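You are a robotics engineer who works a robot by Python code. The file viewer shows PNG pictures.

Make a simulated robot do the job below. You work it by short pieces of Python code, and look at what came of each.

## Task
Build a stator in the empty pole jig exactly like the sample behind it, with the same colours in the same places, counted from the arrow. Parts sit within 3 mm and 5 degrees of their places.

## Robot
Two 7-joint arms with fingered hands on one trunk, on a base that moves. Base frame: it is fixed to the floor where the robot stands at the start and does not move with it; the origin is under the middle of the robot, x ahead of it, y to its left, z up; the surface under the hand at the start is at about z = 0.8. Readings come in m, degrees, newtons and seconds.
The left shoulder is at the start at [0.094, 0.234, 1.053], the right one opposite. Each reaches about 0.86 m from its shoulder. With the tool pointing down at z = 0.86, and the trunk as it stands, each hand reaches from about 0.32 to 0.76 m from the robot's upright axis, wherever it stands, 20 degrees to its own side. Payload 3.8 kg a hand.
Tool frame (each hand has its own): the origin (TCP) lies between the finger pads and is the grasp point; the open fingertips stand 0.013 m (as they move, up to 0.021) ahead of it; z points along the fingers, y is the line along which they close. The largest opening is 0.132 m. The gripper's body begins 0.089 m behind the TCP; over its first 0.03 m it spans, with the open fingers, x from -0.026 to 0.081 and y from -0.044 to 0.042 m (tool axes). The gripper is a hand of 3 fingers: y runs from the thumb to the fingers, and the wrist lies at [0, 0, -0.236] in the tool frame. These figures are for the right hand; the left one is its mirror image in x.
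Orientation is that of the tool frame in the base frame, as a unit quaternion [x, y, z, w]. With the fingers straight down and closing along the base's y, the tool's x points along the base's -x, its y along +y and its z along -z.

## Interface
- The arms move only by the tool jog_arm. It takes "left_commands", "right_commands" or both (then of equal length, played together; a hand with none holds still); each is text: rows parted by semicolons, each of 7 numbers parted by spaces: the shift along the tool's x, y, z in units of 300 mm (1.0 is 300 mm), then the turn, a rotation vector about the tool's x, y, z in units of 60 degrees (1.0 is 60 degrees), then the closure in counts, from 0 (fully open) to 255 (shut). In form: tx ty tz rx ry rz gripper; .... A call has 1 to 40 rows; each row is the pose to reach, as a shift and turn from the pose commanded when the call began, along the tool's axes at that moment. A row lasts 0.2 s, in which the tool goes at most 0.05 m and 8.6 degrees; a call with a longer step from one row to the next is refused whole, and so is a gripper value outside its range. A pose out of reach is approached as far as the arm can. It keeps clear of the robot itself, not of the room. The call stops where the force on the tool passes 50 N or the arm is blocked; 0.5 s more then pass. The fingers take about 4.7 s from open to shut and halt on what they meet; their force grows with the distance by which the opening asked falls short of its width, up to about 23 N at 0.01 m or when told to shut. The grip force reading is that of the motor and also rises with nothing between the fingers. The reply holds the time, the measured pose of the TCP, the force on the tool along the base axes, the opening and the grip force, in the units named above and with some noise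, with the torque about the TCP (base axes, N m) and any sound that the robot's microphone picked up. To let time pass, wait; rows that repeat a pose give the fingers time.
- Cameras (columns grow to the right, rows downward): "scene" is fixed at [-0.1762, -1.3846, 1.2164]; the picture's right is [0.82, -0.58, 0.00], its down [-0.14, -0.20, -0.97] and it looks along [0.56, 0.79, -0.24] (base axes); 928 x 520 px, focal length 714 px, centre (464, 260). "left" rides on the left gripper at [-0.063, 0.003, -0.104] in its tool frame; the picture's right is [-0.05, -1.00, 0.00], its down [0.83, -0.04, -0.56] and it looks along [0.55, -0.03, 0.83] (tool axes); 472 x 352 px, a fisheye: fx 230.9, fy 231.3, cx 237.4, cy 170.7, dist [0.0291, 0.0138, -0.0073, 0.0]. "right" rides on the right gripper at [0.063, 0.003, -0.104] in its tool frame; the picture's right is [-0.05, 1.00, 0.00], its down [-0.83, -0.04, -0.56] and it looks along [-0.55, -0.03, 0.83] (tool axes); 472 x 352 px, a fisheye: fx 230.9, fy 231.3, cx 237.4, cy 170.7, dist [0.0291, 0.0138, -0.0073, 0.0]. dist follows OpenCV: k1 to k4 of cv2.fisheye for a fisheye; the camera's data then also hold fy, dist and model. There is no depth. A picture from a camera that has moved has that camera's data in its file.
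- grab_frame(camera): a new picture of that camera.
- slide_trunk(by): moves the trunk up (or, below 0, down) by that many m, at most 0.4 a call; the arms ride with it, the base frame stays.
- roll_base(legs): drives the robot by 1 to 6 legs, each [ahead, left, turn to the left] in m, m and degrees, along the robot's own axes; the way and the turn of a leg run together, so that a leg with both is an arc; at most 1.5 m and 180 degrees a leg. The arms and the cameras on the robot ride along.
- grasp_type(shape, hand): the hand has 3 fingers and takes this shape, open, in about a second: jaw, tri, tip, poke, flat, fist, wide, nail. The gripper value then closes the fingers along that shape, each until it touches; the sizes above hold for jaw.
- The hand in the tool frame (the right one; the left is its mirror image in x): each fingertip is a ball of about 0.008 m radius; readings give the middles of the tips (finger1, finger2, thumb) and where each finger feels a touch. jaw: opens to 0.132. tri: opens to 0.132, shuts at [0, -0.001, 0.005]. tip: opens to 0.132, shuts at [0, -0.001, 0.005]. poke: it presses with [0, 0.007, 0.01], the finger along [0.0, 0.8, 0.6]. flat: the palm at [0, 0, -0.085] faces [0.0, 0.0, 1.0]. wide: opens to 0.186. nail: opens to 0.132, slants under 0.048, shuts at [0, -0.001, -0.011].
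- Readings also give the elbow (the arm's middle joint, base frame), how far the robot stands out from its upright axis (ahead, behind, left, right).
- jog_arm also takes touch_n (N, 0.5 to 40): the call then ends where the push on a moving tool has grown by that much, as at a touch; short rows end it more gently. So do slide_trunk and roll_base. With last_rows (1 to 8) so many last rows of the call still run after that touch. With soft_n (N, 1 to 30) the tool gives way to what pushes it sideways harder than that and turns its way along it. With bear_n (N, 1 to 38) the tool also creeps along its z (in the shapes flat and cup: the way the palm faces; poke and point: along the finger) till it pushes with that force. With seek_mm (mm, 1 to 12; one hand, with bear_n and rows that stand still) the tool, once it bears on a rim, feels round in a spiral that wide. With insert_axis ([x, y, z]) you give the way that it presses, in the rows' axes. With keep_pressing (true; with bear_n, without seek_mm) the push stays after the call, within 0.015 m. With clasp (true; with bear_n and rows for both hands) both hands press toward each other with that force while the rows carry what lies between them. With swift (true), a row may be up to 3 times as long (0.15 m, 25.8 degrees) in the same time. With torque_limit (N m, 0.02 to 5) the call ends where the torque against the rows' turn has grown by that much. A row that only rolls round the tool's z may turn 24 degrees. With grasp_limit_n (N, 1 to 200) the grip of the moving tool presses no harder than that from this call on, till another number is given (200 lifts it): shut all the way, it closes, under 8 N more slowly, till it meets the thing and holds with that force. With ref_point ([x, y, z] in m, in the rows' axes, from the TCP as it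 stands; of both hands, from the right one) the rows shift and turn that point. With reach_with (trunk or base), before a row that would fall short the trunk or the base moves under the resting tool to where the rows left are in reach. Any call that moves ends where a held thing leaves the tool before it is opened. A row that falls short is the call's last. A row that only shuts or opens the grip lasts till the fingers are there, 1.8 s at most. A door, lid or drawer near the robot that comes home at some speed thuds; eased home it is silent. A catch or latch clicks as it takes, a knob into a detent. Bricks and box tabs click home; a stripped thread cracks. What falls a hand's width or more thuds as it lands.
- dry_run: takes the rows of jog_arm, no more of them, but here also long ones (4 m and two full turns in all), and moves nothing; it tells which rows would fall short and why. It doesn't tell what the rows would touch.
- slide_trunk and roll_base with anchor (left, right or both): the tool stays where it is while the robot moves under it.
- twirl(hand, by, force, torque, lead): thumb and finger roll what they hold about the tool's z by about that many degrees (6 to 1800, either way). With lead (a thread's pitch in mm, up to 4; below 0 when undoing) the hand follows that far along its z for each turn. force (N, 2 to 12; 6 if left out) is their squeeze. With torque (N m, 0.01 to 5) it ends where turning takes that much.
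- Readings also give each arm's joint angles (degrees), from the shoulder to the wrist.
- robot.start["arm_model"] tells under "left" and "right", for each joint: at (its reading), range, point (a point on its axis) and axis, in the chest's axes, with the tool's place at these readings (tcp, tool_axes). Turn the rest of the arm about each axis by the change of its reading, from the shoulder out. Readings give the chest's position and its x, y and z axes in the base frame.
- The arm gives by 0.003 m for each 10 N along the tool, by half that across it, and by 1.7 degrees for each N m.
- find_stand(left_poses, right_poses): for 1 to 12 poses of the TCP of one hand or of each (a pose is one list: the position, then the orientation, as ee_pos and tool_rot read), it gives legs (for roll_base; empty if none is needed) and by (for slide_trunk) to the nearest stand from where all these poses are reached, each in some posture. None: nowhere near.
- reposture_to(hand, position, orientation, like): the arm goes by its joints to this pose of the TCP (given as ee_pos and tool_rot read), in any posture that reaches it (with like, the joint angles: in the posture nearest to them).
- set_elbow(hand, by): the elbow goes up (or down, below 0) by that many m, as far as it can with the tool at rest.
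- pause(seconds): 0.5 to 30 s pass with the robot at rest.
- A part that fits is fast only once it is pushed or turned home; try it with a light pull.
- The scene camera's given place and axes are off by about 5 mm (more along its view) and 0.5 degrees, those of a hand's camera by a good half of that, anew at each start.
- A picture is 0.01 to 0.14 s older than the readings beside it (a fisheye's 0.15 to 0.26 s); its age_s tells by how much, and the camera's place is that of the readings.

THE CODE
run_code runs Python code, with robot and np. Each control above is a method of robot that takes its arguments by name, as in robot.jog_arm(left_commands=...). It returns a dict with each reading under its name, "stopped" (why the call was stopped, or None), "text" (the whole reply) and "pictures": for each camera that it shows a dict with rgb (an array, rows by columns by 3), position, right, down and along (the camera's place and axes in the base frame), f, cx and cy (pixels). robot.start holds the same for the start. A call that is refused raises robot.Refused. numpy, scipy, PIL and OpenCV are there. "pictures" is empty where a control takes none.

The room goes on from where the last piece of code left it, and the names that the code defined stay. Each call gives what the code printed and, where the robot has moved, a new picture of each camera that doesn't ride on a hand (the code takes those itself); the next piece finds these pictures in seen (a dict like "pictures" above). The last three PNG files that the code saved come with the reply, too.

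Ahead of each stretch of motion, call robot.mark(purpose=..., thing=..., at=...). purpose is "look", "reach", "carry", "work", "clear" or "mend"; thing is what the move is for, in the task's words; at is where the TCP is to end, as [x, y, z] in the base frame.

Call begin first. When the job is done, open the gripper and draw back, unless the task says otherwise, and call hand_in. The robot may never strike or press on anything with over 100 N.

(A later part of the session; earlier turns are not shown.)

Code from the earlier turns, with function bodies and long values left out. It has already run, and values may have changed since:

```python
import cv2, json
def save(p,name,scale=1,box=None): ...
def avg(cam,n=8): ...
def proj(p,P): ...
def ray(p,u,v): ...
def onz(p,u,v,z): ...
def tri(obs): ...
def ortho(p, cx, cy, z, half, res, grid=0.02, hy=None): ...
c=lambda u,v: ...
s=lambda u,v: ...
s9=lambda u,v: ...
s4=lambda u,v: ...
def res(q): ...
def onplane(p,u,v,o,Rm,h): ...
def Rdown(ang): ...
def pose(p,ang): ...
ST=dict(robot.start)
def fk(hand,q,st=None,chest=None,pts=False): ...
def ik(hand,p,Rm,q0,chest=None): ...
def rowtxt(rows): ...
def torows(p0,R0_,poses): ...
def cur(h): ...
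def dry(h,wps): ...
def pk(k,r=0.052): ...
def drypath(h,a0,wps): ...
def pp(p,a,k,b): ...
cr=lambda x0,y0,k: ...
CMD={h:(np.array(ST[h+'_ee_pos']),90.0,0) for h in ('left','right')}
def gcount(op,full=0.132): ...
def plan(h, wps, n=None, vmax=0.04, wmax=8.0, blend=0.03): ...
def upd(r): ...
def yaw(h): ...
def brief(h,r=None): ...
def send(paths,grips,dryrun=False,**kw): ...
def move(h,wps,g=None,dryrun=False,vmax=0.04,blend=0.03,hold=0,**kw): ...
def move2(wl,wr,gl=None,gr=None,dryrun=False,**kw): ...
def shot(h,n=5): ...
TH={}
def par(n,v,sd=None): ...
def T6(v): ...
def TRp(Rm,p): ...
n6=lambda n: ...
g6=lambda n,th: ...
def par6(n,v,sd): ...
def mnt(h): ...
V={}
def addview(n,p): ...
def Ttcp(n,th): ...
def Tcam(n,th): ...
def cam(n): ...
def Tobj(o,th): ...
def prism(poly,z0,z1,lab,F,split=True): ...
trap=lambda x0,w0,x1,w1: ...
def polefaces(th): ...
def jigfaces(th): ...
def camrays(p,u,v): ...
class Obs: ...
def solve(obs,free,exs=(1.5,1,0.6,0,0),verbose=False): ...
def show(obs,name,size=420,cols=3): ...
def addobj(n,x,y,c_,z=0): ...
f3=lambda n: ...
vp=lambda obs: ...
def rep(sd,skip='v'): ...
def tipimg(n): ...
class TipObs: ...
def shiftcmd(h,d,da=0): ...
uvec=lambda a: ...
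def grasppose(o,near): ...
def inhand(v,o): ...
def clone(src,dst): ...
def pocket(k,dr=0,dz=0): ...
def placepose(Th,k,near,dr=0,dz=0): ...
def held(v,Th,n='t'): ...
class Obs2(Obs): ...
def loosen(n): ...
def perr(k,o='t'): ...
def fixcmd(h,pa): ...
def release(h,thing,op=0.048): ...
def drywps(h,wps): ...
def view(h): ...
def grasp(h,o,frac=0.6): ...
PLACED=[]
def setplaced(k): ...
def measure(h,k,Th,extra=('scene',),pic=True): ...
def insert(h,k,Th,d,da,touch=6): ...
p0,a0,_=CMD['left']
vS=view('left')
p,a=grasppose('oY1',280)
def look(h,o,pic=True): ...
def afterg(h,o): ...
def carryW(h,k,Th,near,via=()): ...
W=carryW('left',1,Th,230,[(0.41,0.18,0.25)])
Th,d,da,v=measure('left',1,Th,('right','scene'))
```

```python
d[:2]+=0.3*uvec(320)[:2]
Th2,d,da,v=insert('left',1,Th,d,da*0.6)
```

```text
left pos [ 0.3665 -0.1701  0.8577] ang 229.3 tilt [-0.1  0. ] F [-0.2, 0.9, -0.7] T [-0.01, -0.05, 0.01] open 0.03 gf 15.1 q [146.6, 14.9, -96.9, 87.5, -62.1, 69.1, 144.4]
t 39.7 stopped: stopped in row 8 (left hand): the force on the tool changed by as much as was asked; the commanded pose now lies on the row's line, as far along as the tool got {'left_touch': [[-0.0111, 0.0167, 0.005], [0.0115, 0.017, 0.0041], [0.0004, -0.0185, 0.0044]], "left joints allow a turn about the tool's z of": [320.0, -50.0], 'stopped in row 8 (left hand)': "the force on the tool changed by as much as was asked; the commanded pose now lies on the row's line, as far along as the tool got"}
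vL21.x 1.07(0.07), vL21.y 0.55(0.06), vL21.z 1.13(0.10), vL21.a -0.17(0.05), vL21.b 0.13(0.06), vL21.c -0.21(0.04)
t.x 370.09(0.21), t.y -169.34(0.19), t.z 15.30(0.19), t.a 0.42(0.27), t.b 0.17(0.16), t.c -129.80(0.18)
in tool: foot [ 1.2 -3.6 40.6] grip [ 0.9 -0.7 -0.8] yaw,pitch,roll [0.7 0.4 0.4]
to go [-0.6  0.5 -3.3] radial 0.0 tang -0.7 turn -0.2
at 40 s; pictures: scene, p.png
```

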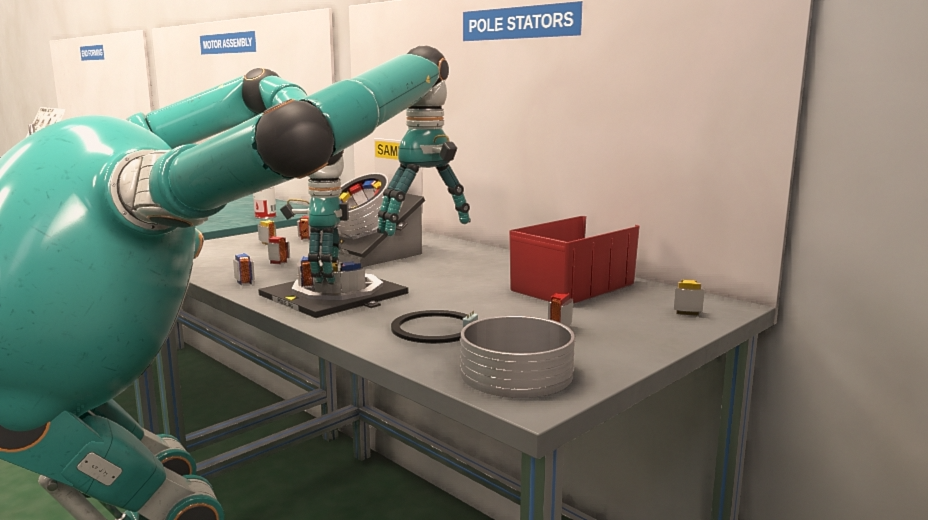

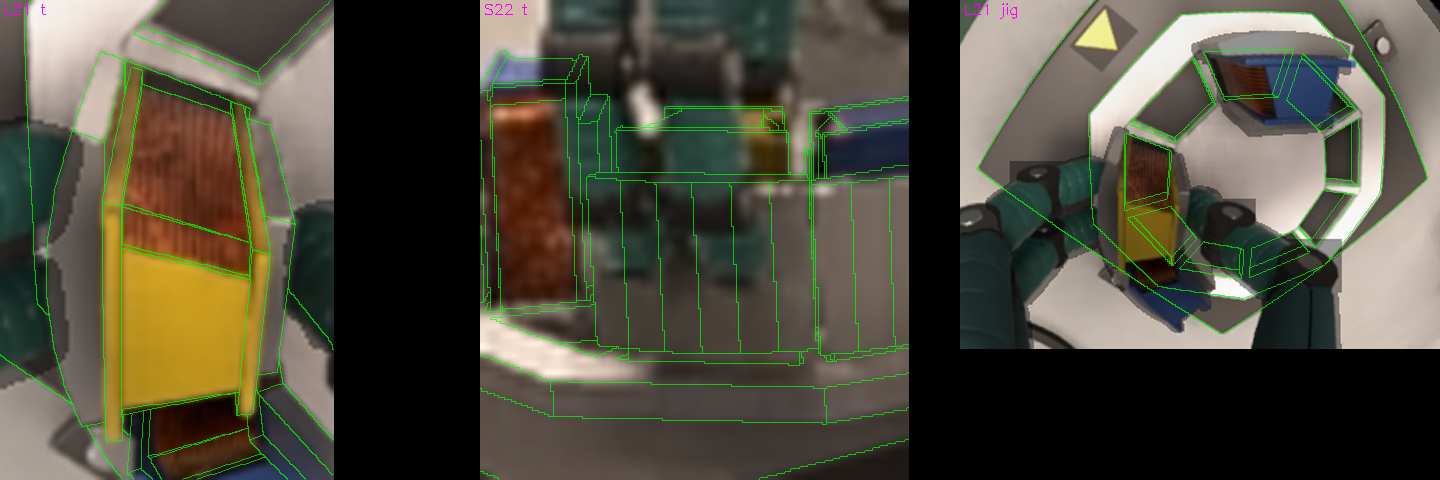

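```python
def setplaced(k):
    P,a=pocket(k);addobj('k%d'%k,P[0],P[1],a,13.6);PLACED.append(('k%d'%k,'pole'))
release('left','yellow pole');setplaced(1);shiftcmd('left',[0,0,-1.0])
X,e=tri([(cam('L16'),617/2,475/2),(cam('L6'),848/2,415/2),(cam(vS),1189/3,555/3)]);print(X,e)
addobj('oR2',X[0]*1000,X[1]*1000,125)
os_=[Obs(v,'oR2','pole') for v in ('L16','L6',vS)]
sd=solve(os_,f3('oR2'),(2,2,1.5,1.5,1,1,1,.6,.6,0,0));rep(sd,'');show(os_,'p.png',400)
```

```text
left pos [ 0.3656 -0.1708  0.8579] ang 229.3 tilt [-0.1  0. ] F [0.5, -0.3, 0.4] T [0.01, 0.04, -0.03] open 0.047 gf 0.0 q [146.6, 14.7, -96.9, 87.4, -62.1, 69.1, 144.4]
t 40.8 stopped: None {'left_mean force': [0.12, 0.66, -0.04], 'right_mean force': [0.08, 0.02, -0.13], "left joints allow a turn about the tool's z of": [320.0, -50.0]}
[0.55245312 0.38449577 0.86361579] [array([1.3, 3.3]), array([3.8, 1.6]), array([-2.4, -4. ])]
oR2.x 555.40(0.17), oR2.y 383.79(0.12), oR2.c 133.27(0.41)
at 41 s; pictures: scene, p.png
```

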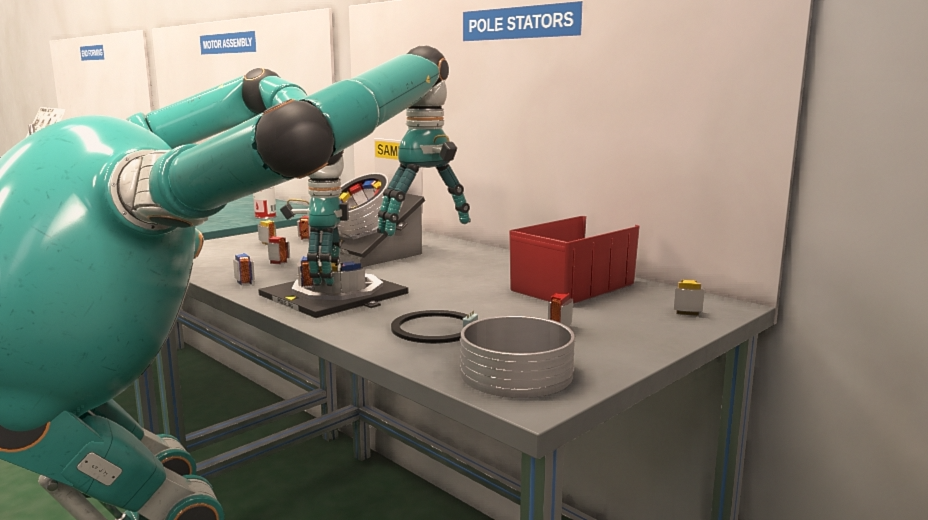

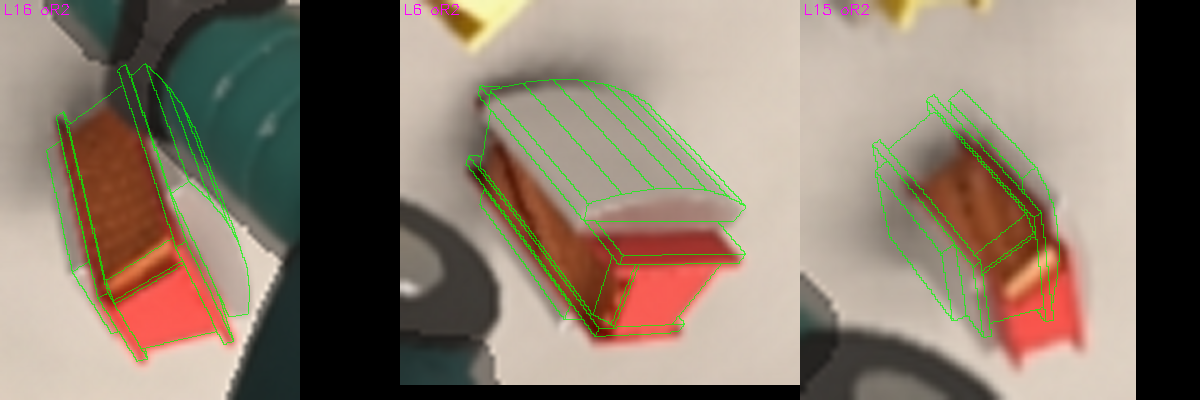

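```python
sd=solve(os_[:2],f3('oR2'),(1,.6,0,0));rep(sd,'')
def reachW(h,o,near,via=()):
    p,a=grasppose(o,near);p0,a0,_=CMD[h]
    return [(np.r_[p0[:2],0.912],a0)]+[(np.r_[x,y,0.912],a0+(a-a0)*f) for x,y,f in via]+[(np.r_[p[:2],0.905],a),(np.r_[p[:2],0.88],a)],p,a
W,p,a=reachW('left','oR2',133,[(0.39,0.25,0.65)])
s_=move('left',W+[(p,a)],dryrun=True);print(s_);assert s_.startswith('every')
robot.mark(purpose='reach',thing='red pole',at=p.tolist())
r=move('left',W,gcount(0.052),blend=0.02,hold=2)
v=look('left','oR2')
```

```text
oR2.x 555.77(0.15), oR2.y 383.29(0.11), oR2.c 135.33(0.35)
every row is in reach
left pos [0.5528 0.3844 0.8784] ang 135.5 tilt [-0.2  0.2] F [-0.3, 0.5, 0.9] T [-0.01, 0.01, 0.0] open 0.0506 gf 0.1 q [125.8, 86.6, -97.2, 88.1, -73.8, 83.6, -18.4]
t 45.5 stopped: None {'left_mean force': [0.14, -0.18, 0.06], 'right_mean force': [0.13, 0.24, 0.11], "left joints allow a turn about the tool's z of": [150.0, -190.0]}
oR2.x 557.90(0.09), oR2.y 383.33(0.10), oR2.c 135.59(0.16), vL23.z -0.50(0.23)
in tool: foot [-2.8 -4.7 78.3] grip [-2.8 -2.  36.8] yaw,pitch,roll [ 0.   0.3 -0. ]
cmd err [-1.1 -0.7 -1.6] rms 6.8802443
at 46 s; pictures: scene, l.png, p.png
```

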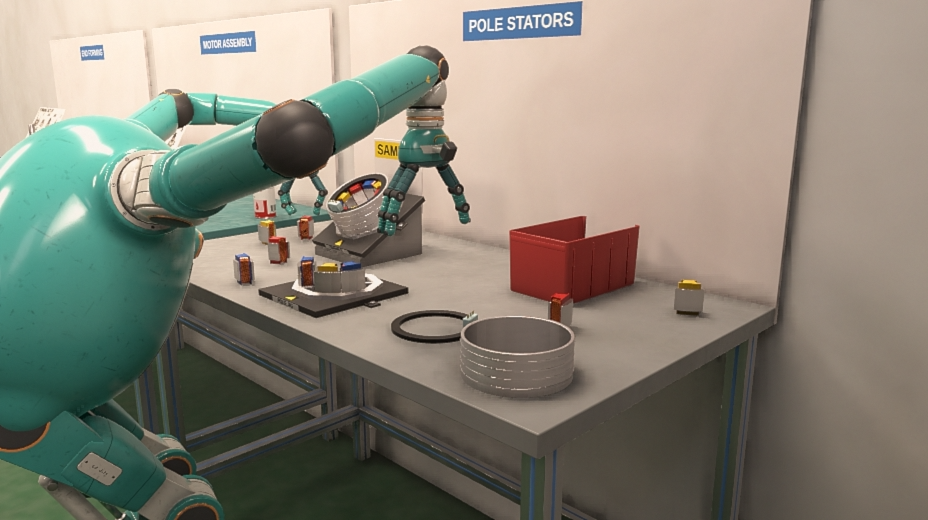

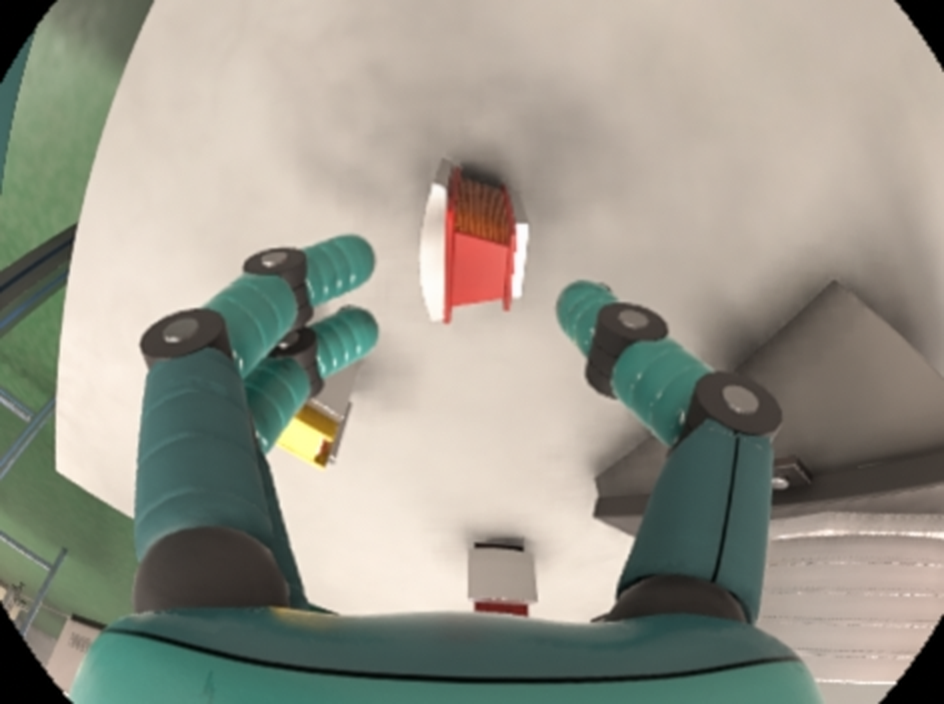

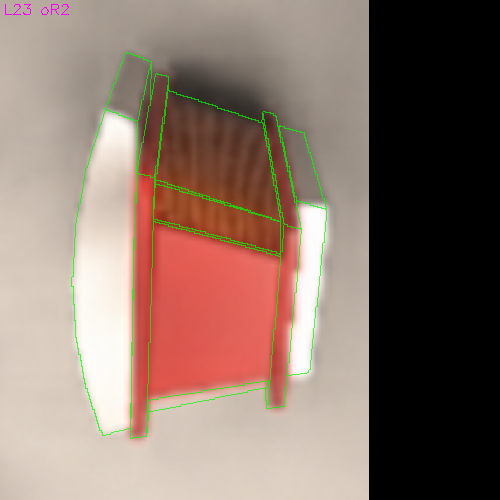

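```python
r=grasp('left','oR2');Th=afterg('left','oR2')
def debias(h,f=0.6):
    e=(cur(h)[0]-CMD[h][0])*1000;print('cmd err',e.round(1));shiftcmd(h,f*e)
debias('left')
def carryW(h,k,Th,near,via=(),dr=5.5):
    p0,a,_=CMD[h];q,b=placepose(Th,k,near,dr,15.5);q2,_=placepose(Th,k,near,dr*3,0)
    return [(np.r_[p0[:2],0.935],a)]+[(np.r_[x,y,0.935],a+(b-a)*f) for x,y,f in via]+[(np.r_[q2[:2],0.935],b),(q,b)]
W=carryW('left',0,Th,190,[(0.40,0.25,0.35)])
s_=move('left',W,dryrun=True);print(s_);assert s_.startswith('every')
robot.mark(purpose='carry',thing='red pole',at=placepose(Th,0,190)[0].tolist())
r=move('left',W,hold=2,blend=0.02)
Th,d,da,v=measure('left',0,Th,('right','scene'))
```

```text
left pos [0.556  0.3855 0.8432] ang 135.5 tilt [-0.2  0.2] F [0.5, 0.1, -0.1] T [-0.01, 0.0, 0.0] open 0.0308 gf 14.5 q [121.6, 85.5, -97.7, 88.0, -75.0, 78.9, -18.3]
t 48.6 stopped: None {'left_mean force': [-0.04, -0.15, 0.28], 'left_touch': [[-0.011, 0.0168, 0.0045], [0.0112, 0.0163, 0.005], [0.0001, -0.0172, 0.0041]], 'right_mean force': [0.0, 0.18, 0.21], "left joints allow a turn about the tool's z of": [150.0, -190.0]}
in tool: foot [-1.2 -3.2 40.6] grip [-0.6  0.2 -0.8] yaw,pitch,roll [-0.1  1.2 -0.9]
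cmd err [-0.7 -0.1  0.1]
every row is in reach
left pos [ 0.3416 -0.1389  0.8673] ang 190.1 tilt [ 0. -0.] F [-0.3, 0.3, -2.2] T [-0.02, -0.03, 0.0] open 0.0308 gf 14.5 q [147.7, 20.7, -95.4, 98.8, -64.0, 67.9, 111.0]
t 53.3 stopped: None {'left_mean force': [-0.1, -0.05, -3.46], 'left_touch': [[-0.0111, 0.0165, 0.0044], [0.0105, 0.0183, 0.0053], [0.0001, -0.0173, 0.0045]], 'right_mean force': [0.0, 0.13, 0.31], "left joints allow a turn about the tool's z of": [290.0, -80.0]}
vL25.x 0.64(0.07), vL25.y -0.16(0.06), vL25.z 0.04(0.08), vL25.a 0.02(0.04), vL25.b 0.21(0.04), vL25.c -0.05(0.03)
t.x 344.77(0.15), t.y -138.97(0.25), t.z 25.50(0.17), t.a 0.21(0.27), t.b 0.83(0.16), t.c -169.77(0.16)
in tool: foot [-0.2 -2.9 41.2] grip [-0.2  0.3 -0.3] yaw,pitch,roll [0.  0.8 0. ]
to go [  5.9   2.7 -13.5] radial -6.3 tang -1.6 turn -0.2
at 53 s; pictures: scene, p.png
```

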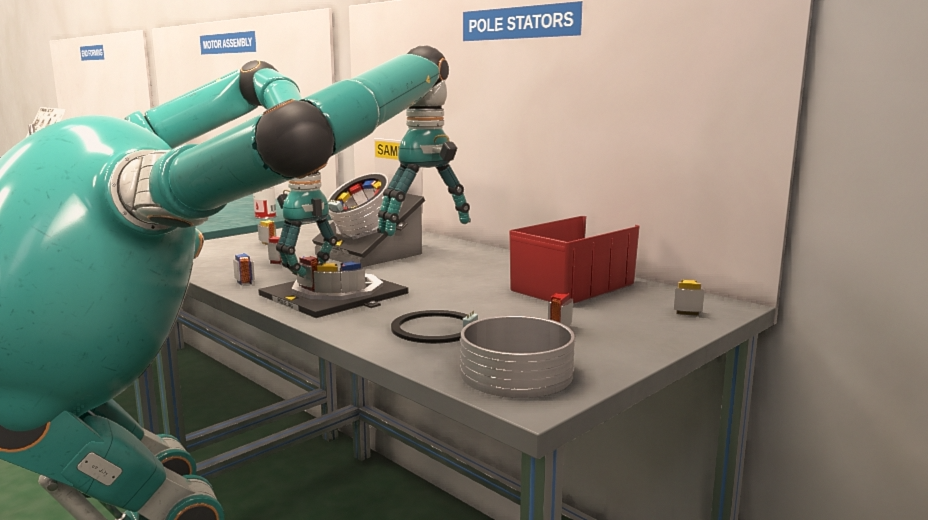

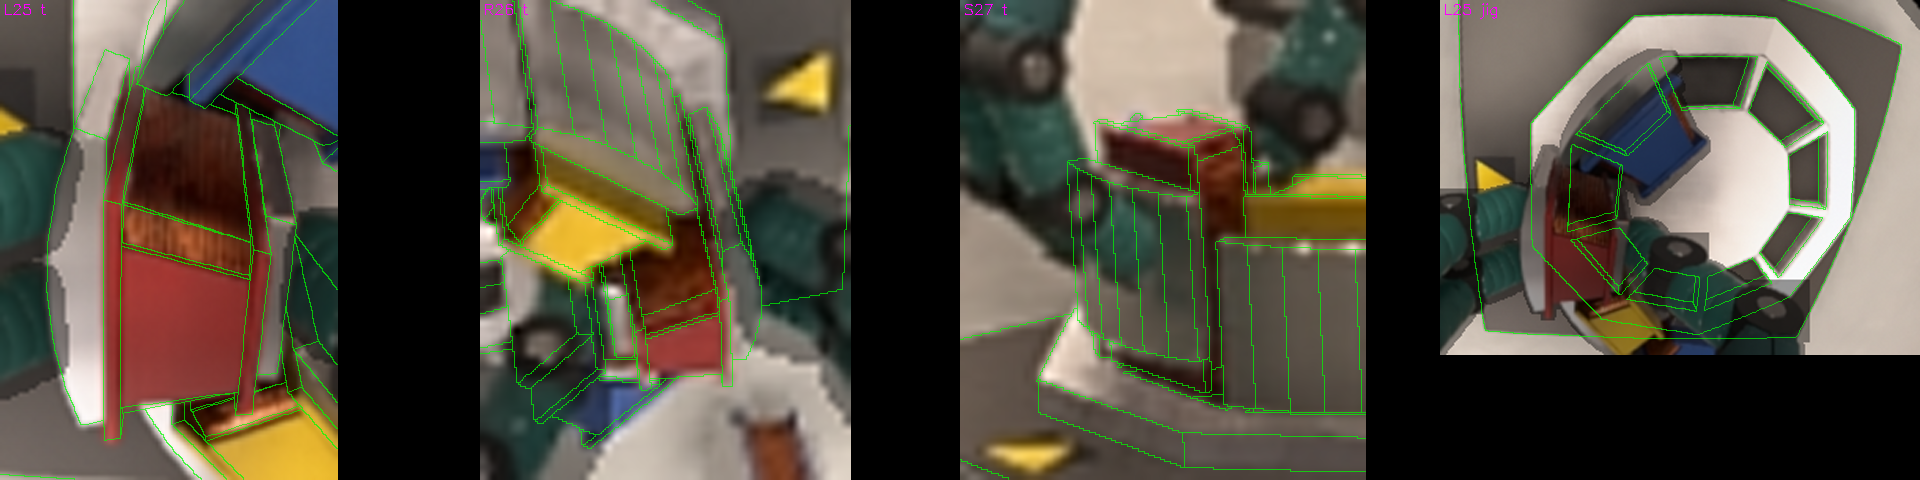

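```python
Th2,d,da,v=insert('left',0,Th,d,da*0.6)
```

```text
left pos [ 0.3495 -0.1364  0.8566] ang 190.1 tilt [ 0.1 -0.1] F [-0.6, -0.3, -1.4] T [0.01, 0.03, 0.01] open 0.0309 gf 15.1 q [146.5, 20.7, -96.4, 98.6, -65.1, 67.1, 110.6]
t 55.5 stopped: stopped in row 8 (left hand): the force on the tool changed by as much as was asked; the commanded pose now lies on the row's line, as far along as the tool got {'left_touch': [[-0.011, 0.0176, 0.0046], [0.0111, 0.0174, 0.0049], [0.0004, -0.0173, 0.0038]], "left joints allow a turn about the tool's z of": [280.0, -80.0], 'stopped in row 8 (left hand)': "the force on the tool changed by as much as was asked; the commanded pose now lies on the row's line, as far along as the tool got"}
vL28.x 0.24(0.06), vL28.y 0.76(0.05), vL28.z 0.70(0.07), vL28.a -0.15(0.04), vL28.b 0.13(0.04), vL28.c -0.03(0.03)
t.x 351.91(0.19), t.y -136.51(0.31), t.z 14.73(0.17), t.a 0.56(0.30), t.b 0.90(0.18), t.c -170.10(0.14)
in tool: foot [ 0.1 -3.2 40.6] grip [-0.1  0.1 -0.9] yaw,pitch,roll [-0.3  1.   0.3]
to go [-1.2  0.3 -2.7] radial 1.2 tang -0.5 turn 0.1
at 55 s; pictures: scene, p.png
```

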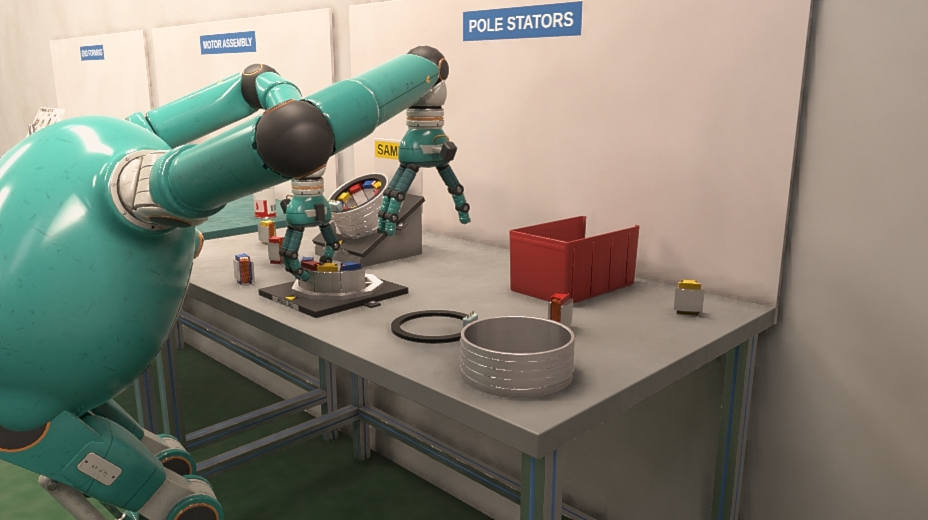

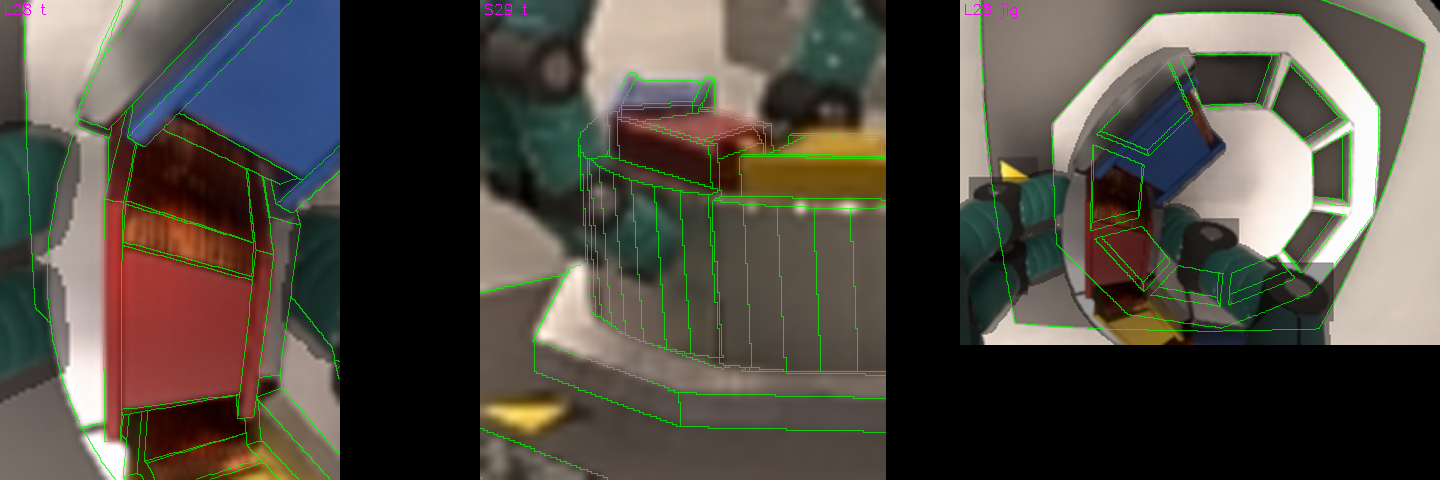

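```python
release('left','red pole');setplaced(0);shiftcmd('left',[0,0,-1.2])
W,p,a=reachW('left','oY2',190)
s_=move('left',W+[(p,a)],dryrun=True);print(s_);assert s_.startswith('every')
robot.mark(purpose='reach',thing='yellow pole',at=p.tolist())
r=move('left',W,gcount(0.052),blend=0.02,hold=2)
v=look('left','oY2')
```

```text
left pos [ 0.3496 -0.1363  0.8554] ang 190.1 tilt [ 0.1 -0.1] F [-0.5, 0.7, 0.1] T [-0.03, 0.02, -0.02] open 0.0474 gf 0.1 q [146.4, 20.6, -96.4, 98.5, -65.2, 67.0, 110.6]
t 56.7 stopped: None {'left_mean force': [-0.51, 0.37, 0.03], 'right_mean force': [-0.14, 0.03, 0.2], "left joints allow a turn about the tool's z of": [280.0, -80.0]}
every row is in reach
left pos [0.4473 0.3747 0.881 ] ang 189.5 tilt [-0.1 -0.2] F [0.3, -0.2, 0.1] T [0.0, -0.06, 0.01] open 0.0515 gf 0.0 q [132.5, 102.7, -102.0, 113.9, -75.6, 82.7, 45.6]
t 60.6 stopped: None {'left_mean force': [0.32, 0.41, 0.33], 'right_mean force': [-0.06, -0.23, -0.03], "left joints allow a turn about the tool's z of": [210.0, -120.0]}
oY2.x 450.26(0.06), oY2.y 376.53(0.14), oY2.c 188.34(0.19), vL30.z 0.24(0.29)
in tool: foot [-1.6 -3.4 80.1] grip [-1.5 -0.7 38.6] yaw,pitch,roll [-1.2  0.1 -0.2]
cmd err [-1.1 -2.9  1. ] rms 5.6059074
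at 61 s; pictures: scene, l.png, p.png
```

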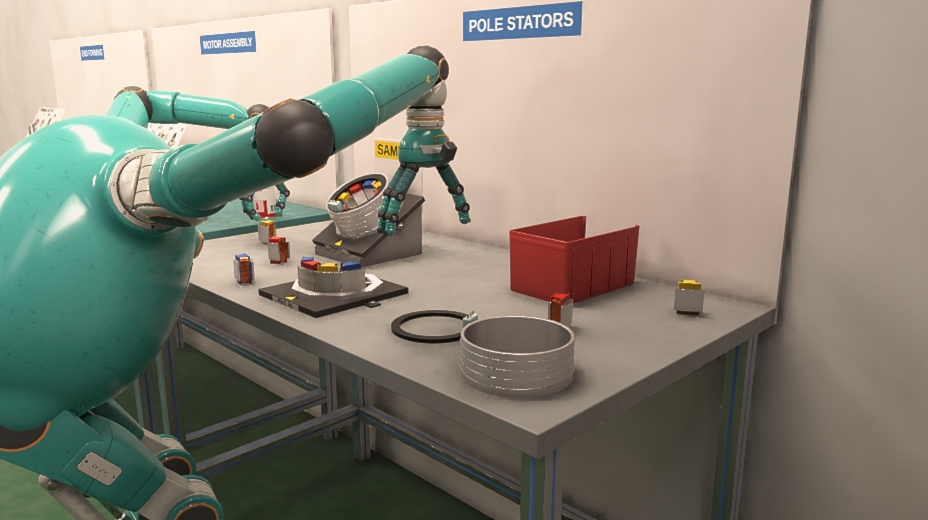

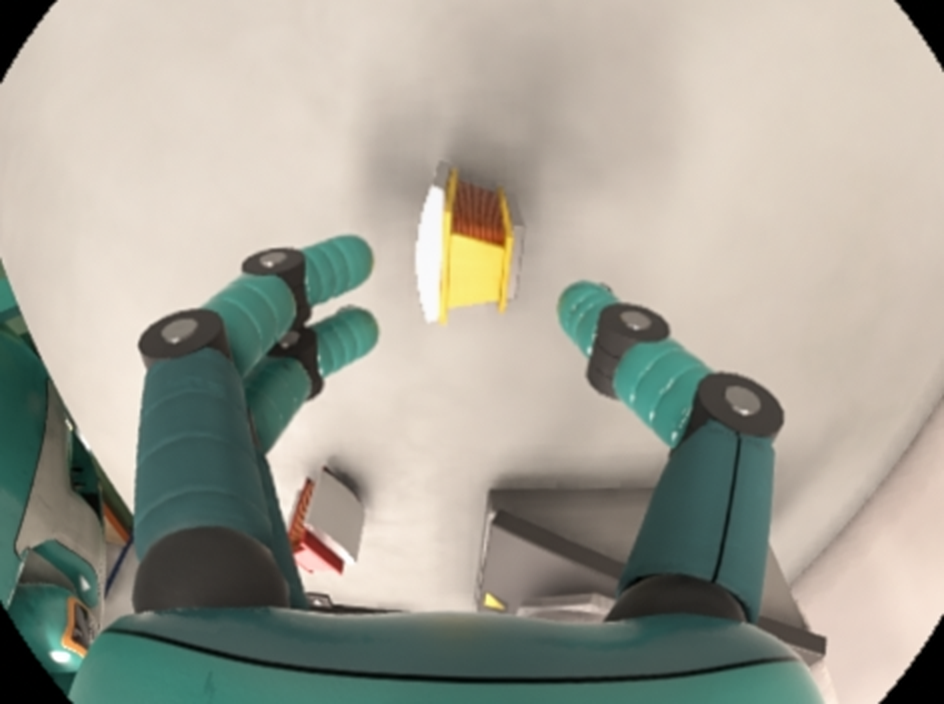

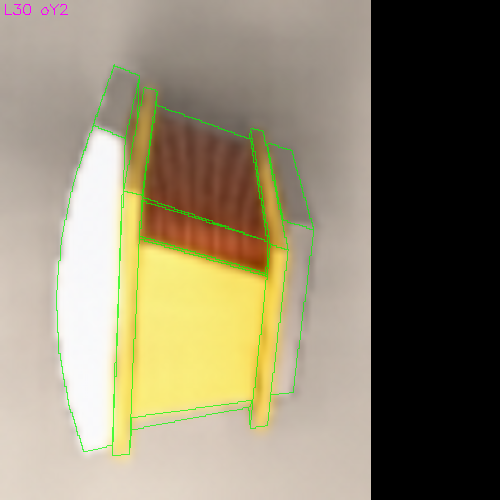

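```python
r=grasp('left','oY2');Th=afterg('left','oY2');debias('left')
W=carryW('left',7,Th,110,[],4.5)
s_=move('left',W,dryrun=True);print(s_);assert s_.startswith('every')
robot.mark(purpose='carry',thing='yellow pole',at=placepose(Th,7,110)[0].tolist())
r=move('left',W,hold=2,blend=0.02)
Th,d,da,v=measure('left',7,Th,('right','scene'))
def verr(h,v): return Ttcp(v,TH)[:3,3]-CMD[h][0]*1000
print(verr('left',v))
```

```text
left pos [0.448  0.377  0.8412] ang 188.5 tilt [-0.1 -0.2] F [0.3, 0.5, -0.4] T [0.02, 0.0, -0.01] open 0.0296 gf 15.2 q [132.4, 101.6, -109.1, 114.8, -78.5, 75.7, 44.9]
t 63.6 stopped: None {'left_mean force': [0.29, -0.22, 0.26], 'left_touch': [[-0.0108, 0.0165, 0.0051], [0.0116, 0.0166, 0.0048], [0.0, -0.0171, 0.0043]], 'right_mean force': [-0.18, 0.4, -0.09], "left joints allow a turn about the tool's z of": [210.0, -120.0]}
in tool: foot [-0.7 -3.2 40. ] grip [-0.7 -0.1 -1.5] yaw,pitch,roll [0.5 0.7 0. ]
cmd err [-0.4 -0.9 -0.3]
every row is in reach
left pos [ 0.3843 -0.0662  0.8704] ang 109.6 tilt [-0.1 -0. ] F [0.3, 0.5, -3.8] T [0.0, -0.02, 0.01] open 0.0296 gf 14.9 q [140.1, 34.0, -92.1, 106.3, -70.4, 73.3, 26.8]
t 67.5 stopped: None {'left_mean force': [0.38, -0.24, -3.31], 'left_touch': [[-0.0107, 0.0176, 0.0053], [0.0107, 0.016, 0.0054], [0.0002, -0.0174, 0.0036]], 'right_mean force': [0.2, -0.01, 0.19], "left joints allow a turn about the tool's z of": [200.0, -170.0]}
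vL32.x 0.41(0.07), vL32.y -0.49(0.06), vL32.z 0.84(0.10), vL32.a -0.21(0.05), vL32.b -0.01(0.05), vL32.c 0.04(0.03)
t.x 386.00(0.23), t.y -69.59(0.20), t.z 28.99(0.20), t.a 0.53(0.30), t.b 0.69(0.19), t.c 110.18(0.22)
in tool: foot [-1.  -3.4 39.9] grip [-1.2 -0.2 -1.5] yaw,pitch,roll [0.6 0.9 0.4]
to go [  0.   -5.3 -17. ] radial -5.0 tang 1.8 turn -0.1
[1.30322239 1.03209375 1.46036969]
at 68 s; pictures: scene, p.png
```

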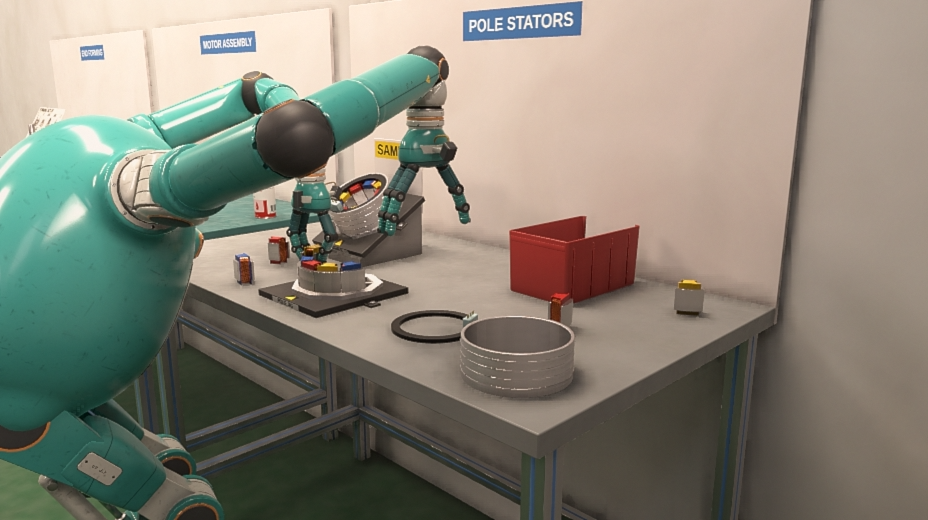

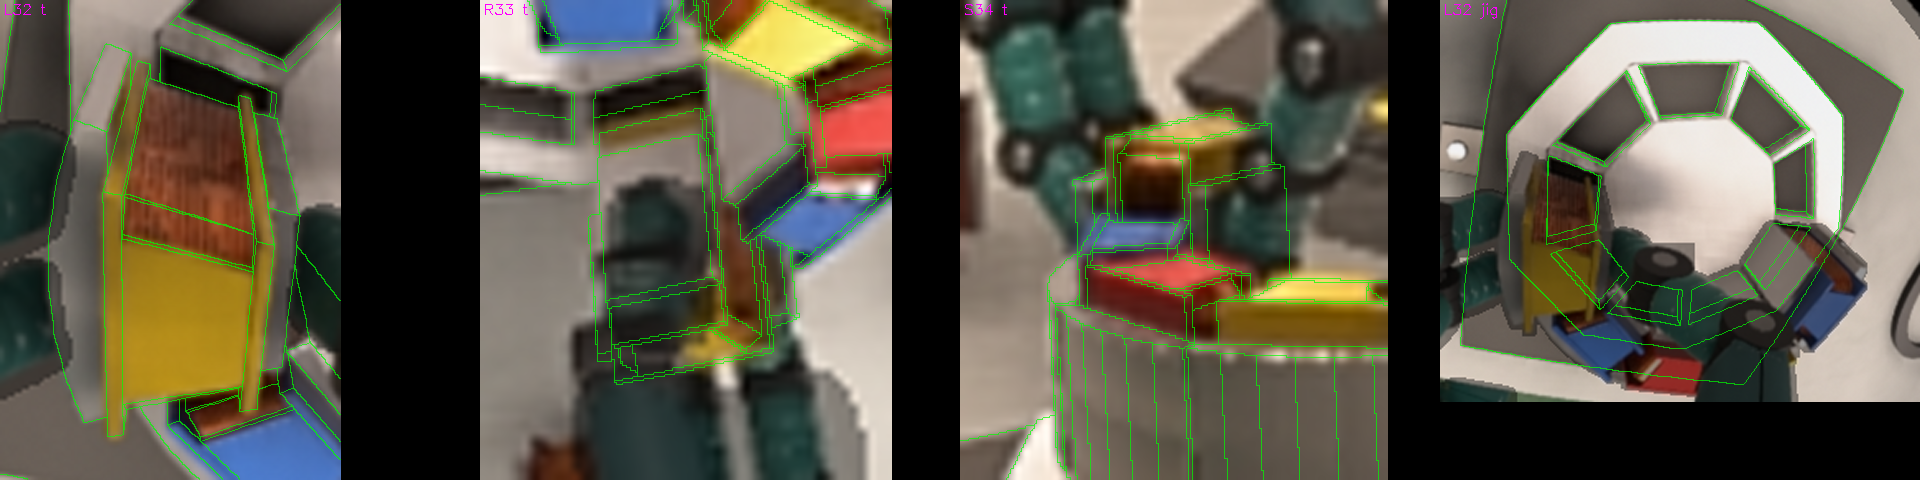

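```python
d[:2]+=0.4*verr('left',v)[:2]
Th2,d,da,v=insert('left',7,Th,d,da*0.6)
```

```text
left pos [ 0.3837 -0.0736  0.8558] ang 109.6 tilt [-0.1 -0. ] F [0.7, -0.3, -1.8] T [0.01, -0.01, 0.03] open 0.0298 gf 14.7 q [138.9, 32.3, -92.9, 105.5, -71.9, 72.3, 27.4]
t 69.6 stopped: stopped in row 8 (left hand): the force on the tool changed by as much as was asked; the commanded pose now lies on the row's line, as far along as the tool got {'left_touch': [[-0.0112, 0.0178, 0.0046], [0.0114, 0.0168, 0.0046], [-0.0005, -0.018, 0.0039]], "left joints allow a turn about the tool's z of": [200.0, -170.0], 'stopped in row 8 (left hand)': "the force on the tool changed by as much as was asked; the commanded pose now lies on the row's line, as far along as the tool got"}
vL35.x -0.82(0.06), vL35.y 0.53(0.05), vL35.z 0.46(0.08), vL35.a -0.36(0.05), vL35.b -0.36(0.05), vL35.c 0.00(0.03)
t.x 386.51(0.26), t.y -74.98(0.18), t.z 15.47(0.20), t.a 0.04(0.30), t.b -0.07(0.19), t.c 109.73(0.17)
in tool: foot [-1.2 -3.  39.2] grip [-1.4 -0.2 -2.2] yaw,pitch,roll [0.2 0.3 0.3]
to go [-0.5  0.1 -3.5] radial 0.2 tang 0.4 turn 0.3
at 70 s; pictures: scene, p.png
```

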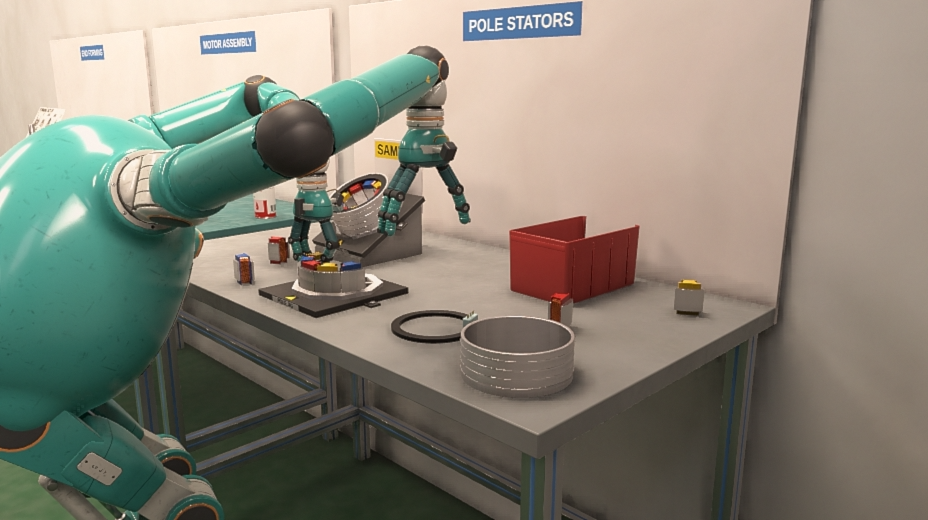

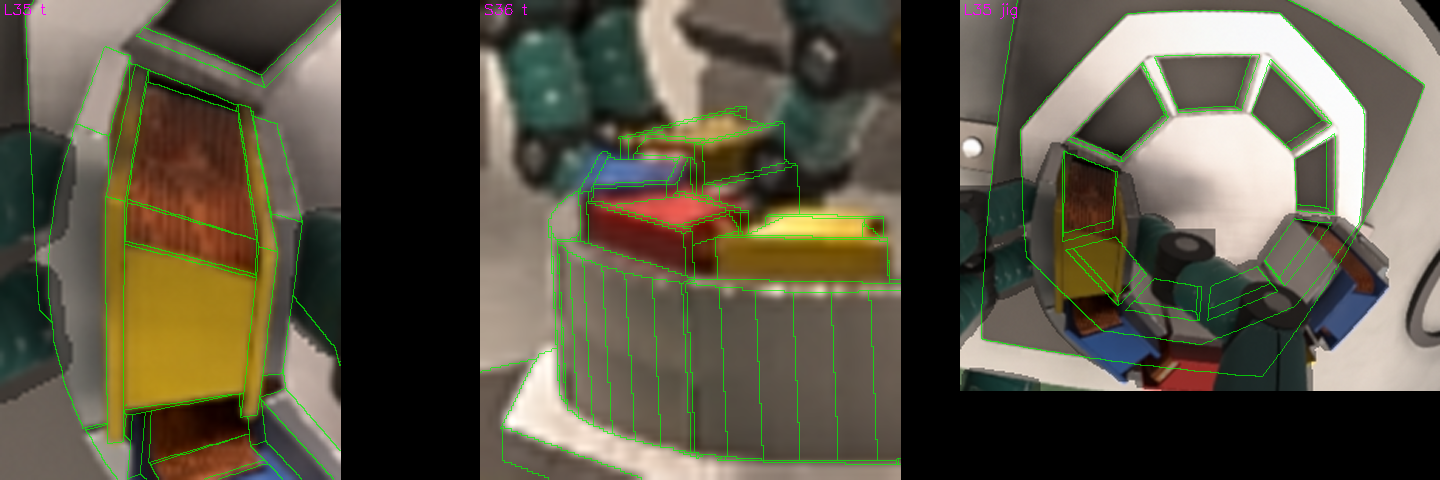

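```python
release('left','yellow pole');setplaced(7);shiftcmd('left',[0,0,-0.8])
W,p,a=reachW('left','oR1',37)
s_=move('left',W+[(p,a)],dryrun=True);print(s_);assert s_.startswith('every')
robot.mark(purpose='reach',thing='red pole',at=p.tolist())
r=move('left',W,gcount(0.052),blend=0.02,hold=2)
v=look('left','oR1')
```

```text
left pos [ 0.3837 -0.0736  0.8558] ang 109.6 tilt [-0.1 -0. ] F [1.5, 0.5, -0.9] T [-0.02, 0.03, -0.02] open 0.0475 gf 0.0 q [138.9, 32.4, -92.9, 105.5, -72.0, 72.3, 27.5]
t 70.9 stopped: None {'left_mean force': [0.0, -0.14, -0.11], 'right_mean force': [0.0, -0.18, -0.04], "left joints allow a turn about the tool's z of": [200.0, -170.0]}
every row is in reach
left pos [0.3989 0.1806 0.8826] ang 37.6 tilt [ 0.1 -0.2] F [0.7, -0.3, -0.6] T [-0.03, 0.01, 0.02] open 0.0511 gf 0.2 q [126.5, 79.7, -84.7, 130.1, -75.1, 82.5, -65.6]
t 74.0 stopped: None {'left_mean force': [0.08, 0.1, -0.18], 'right_mean force': [-0.12, 0.15, -0.03], "left joints allow a turn about the tool's z of": [100.0, -240.0]}
oR1.x 396.46(0.15), oR1.y 177.02(0.14), oR1.c 37.06(0.29), vL37.z 0.09(0.37)
in tool: foot [-1.1 -4.  81.9] grip [-1.3 -1.5 40.4] yaw,pitch,roll [-0.6 -0.1  0.2]
cmd err [-0.4  2.5  2.6] rms 9.894982
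at 74 s; pictures: scene, l.png, p.png
```

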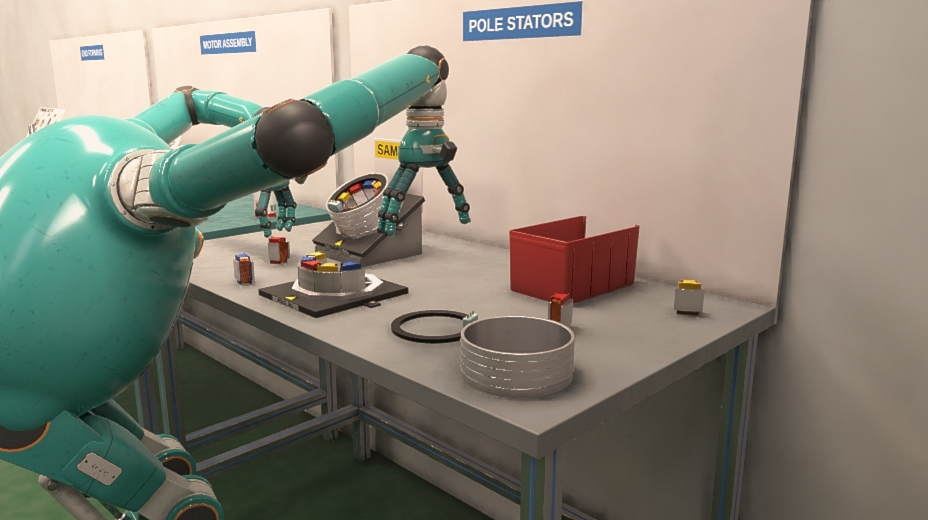

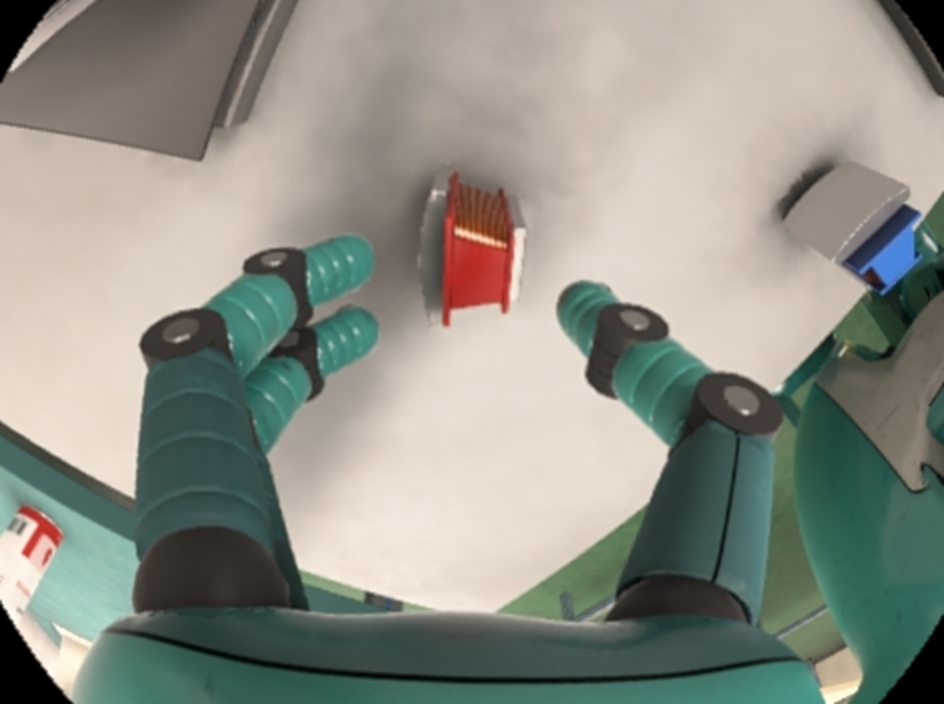

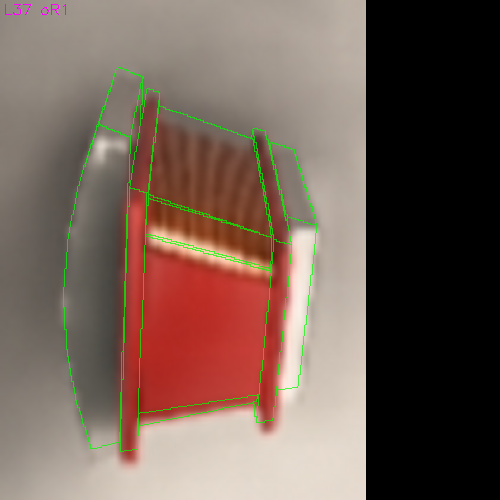

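```python
def multistart(obs,o,free,offs=(-1.8,0,1.8)):
    base={k:TH[k] for k in free};best=None
    for t_ in offs:
        TH.update(base);u=uvec(TH[o+'.c']+90)*t_;TH[o+'.x']+=u[0];TH[o+'.y']+=u[1]
        sd=solve(obs,free,(.5,0,0,0,0));c_=obs[0].rms
        print('  start',t_,'rms %.2f'%c_,'tang %.1f'%((np.array([TH[o+'.x']-base[o+'.x'],TH[o+'.y']-base[o+'.y'],0]))@uvec(TH[o+'.c']+90)))
        if best is None or c_<best[0]: best=(c_,{k:TH[k] for k in free},sd)
    TH.update(best[1]);return best[2]
ob=Obs(v,'oR1','pole');sd=multistart([ob],'oR1',f3('oR1')+['v'+v+'.z'],(0,1.8,2.6));rep(sd,'');inhand(v,'oR1');show([ob],'p.png',500)
```

```text
start 0 rms 9.83 tang 0.5
  start 1.8 rms 9.52 tang 1.9
  start 2.6 rms 9.49 tang 2.0
oR1.x 395.19(0.14), oR1.y 178.56(0.13), oR1.c 37.32(0.27), vL37.z -0.06(0.33)
in tool: foot [ 0.9 -4.1 82. ] grip [ 0.7 -1.5 40.5] yaw,pitch,roll [-0.3 -0.1  0.2]
at 74 s; pictures: p.png
```

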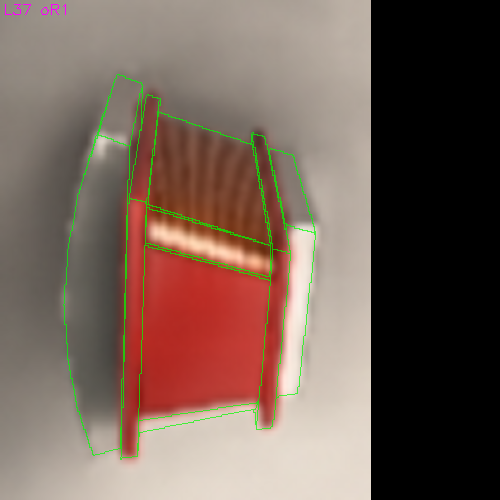

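```python
_setup=Obs.setup
def setup2(s):
    _setup(s)
    if s.m=='pole' and s.step<0.45:
        lab=Obs.render(s,s.rel(TH),polefaces(TH));m=np.isin(lab,[s.ids.get('kc0',-1),s.ids.get('kc1',-1)]);s.ids={}
        m=cv2.resize(m.astype(np.float32),s.M.shape[::-1],interpolation=cv2.INTER_AREA)>0.3
        s.M=s.M*(cv2.dilate(m.astype(np.uint8),np.ones((7,1),np.uint8))==0).astype(np.float32)
Obs.setup=setup2
r=grasp('left','oR1');Th=afterg('left','oR1');debias('left')
W=carryW('left',6,Th,70,[],4.5)
s_=move('left',W,dryrun=True);print(s_);assert s_.startswith('every')
robot.mark(purpose='carry',thing='red pole',at=placepose(Th,6,70)[0].tolist())
r=move('left',W,hold=2,blend=0.02)
Th,d,da,v=measure('left',6,Th,('right','scene'))
print(verr('left',v))
```

```text
left pos [0.3973 0.1785 0.8408] ang 37.6 tilt [ 0.1 -0.2] F [-0.8, 0.9, -0.8] T [0.0, 0.03, 0.0] open 0.0303 gf 15.5 q [121.4, 78.0, -86.7, 131.4, -81.6, 78.7, -63.5]
t 76.9 stopped: None {'left_mean force': [-0.02, -0.11, 0.3], 'left_touch': [[-0.0116, 0.0175, 0.0052], [0.0113, 0.0181, 0.0046], [0.0003, -0.0168, 0.0036]], 'right_mean force': [-0.06, -0.07, -0.22], "left joints allow a turn about the tool's z of": [110.0, -230.0]}
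in tool: foot [ 1.  -2.2 39. ] grip [ 0.6  0.3 -2.5] yaw,pitch,roll [ 0.  -0.1  0.6]
cmd err [-0.2 -0.2  0.3]
every row is in reach
left pos [ 0.4287 -0.0682  0.8662] ang 70.2 tilt [-0.1  0.4] F [0.1, 0.4, -3.0] T [0.01, -0.01, 0.01] open 0.0302 gf 15.2 q [135.4, 33.3, -89.6, 97.8, -72.8, 77.9, -19.4]
t 80.1 stopped: None {'left_mean force': [-0.21, -0.33, -3.28], 'left_touch': [[-0.0104, 0.018, 0.005], [0.0109, 0.0177, 0.0049], [0.0005, -0.0173, 0.0032]], 'right_mean force': [-0.02, -0.22, 0.28], "left joints allow a turn about the tool's z of": [150.0, -220.0]}
vL39.x 0.11(0.07), vL39.y 0.19(0.06), vL39.z 0.61(0.10), vL39.a 0.15(0.06), vL39.b 0.15(0.06), vL39.c 0.17(0.04)
t.x 427.63(0.22), t.y -70.08(0.19), t.z 26.52(0.21), t.a 0.35(0.32), t.b 0.04(0.20), t.c 69.62(0.19)
in tool: foot [ 0.  -2.4 38.5] grip [ 0.   0.3 -3. ] yaw,pitch,roll [-0.4  0.2  0. ]
to go [ -3.9  -4.8 -14.5] radial -5.8 tang 2.0 turn 0.4
[ 1.6792381   0.964609   -1.55624125]
at 80 s; pictures: scene, p.png
```

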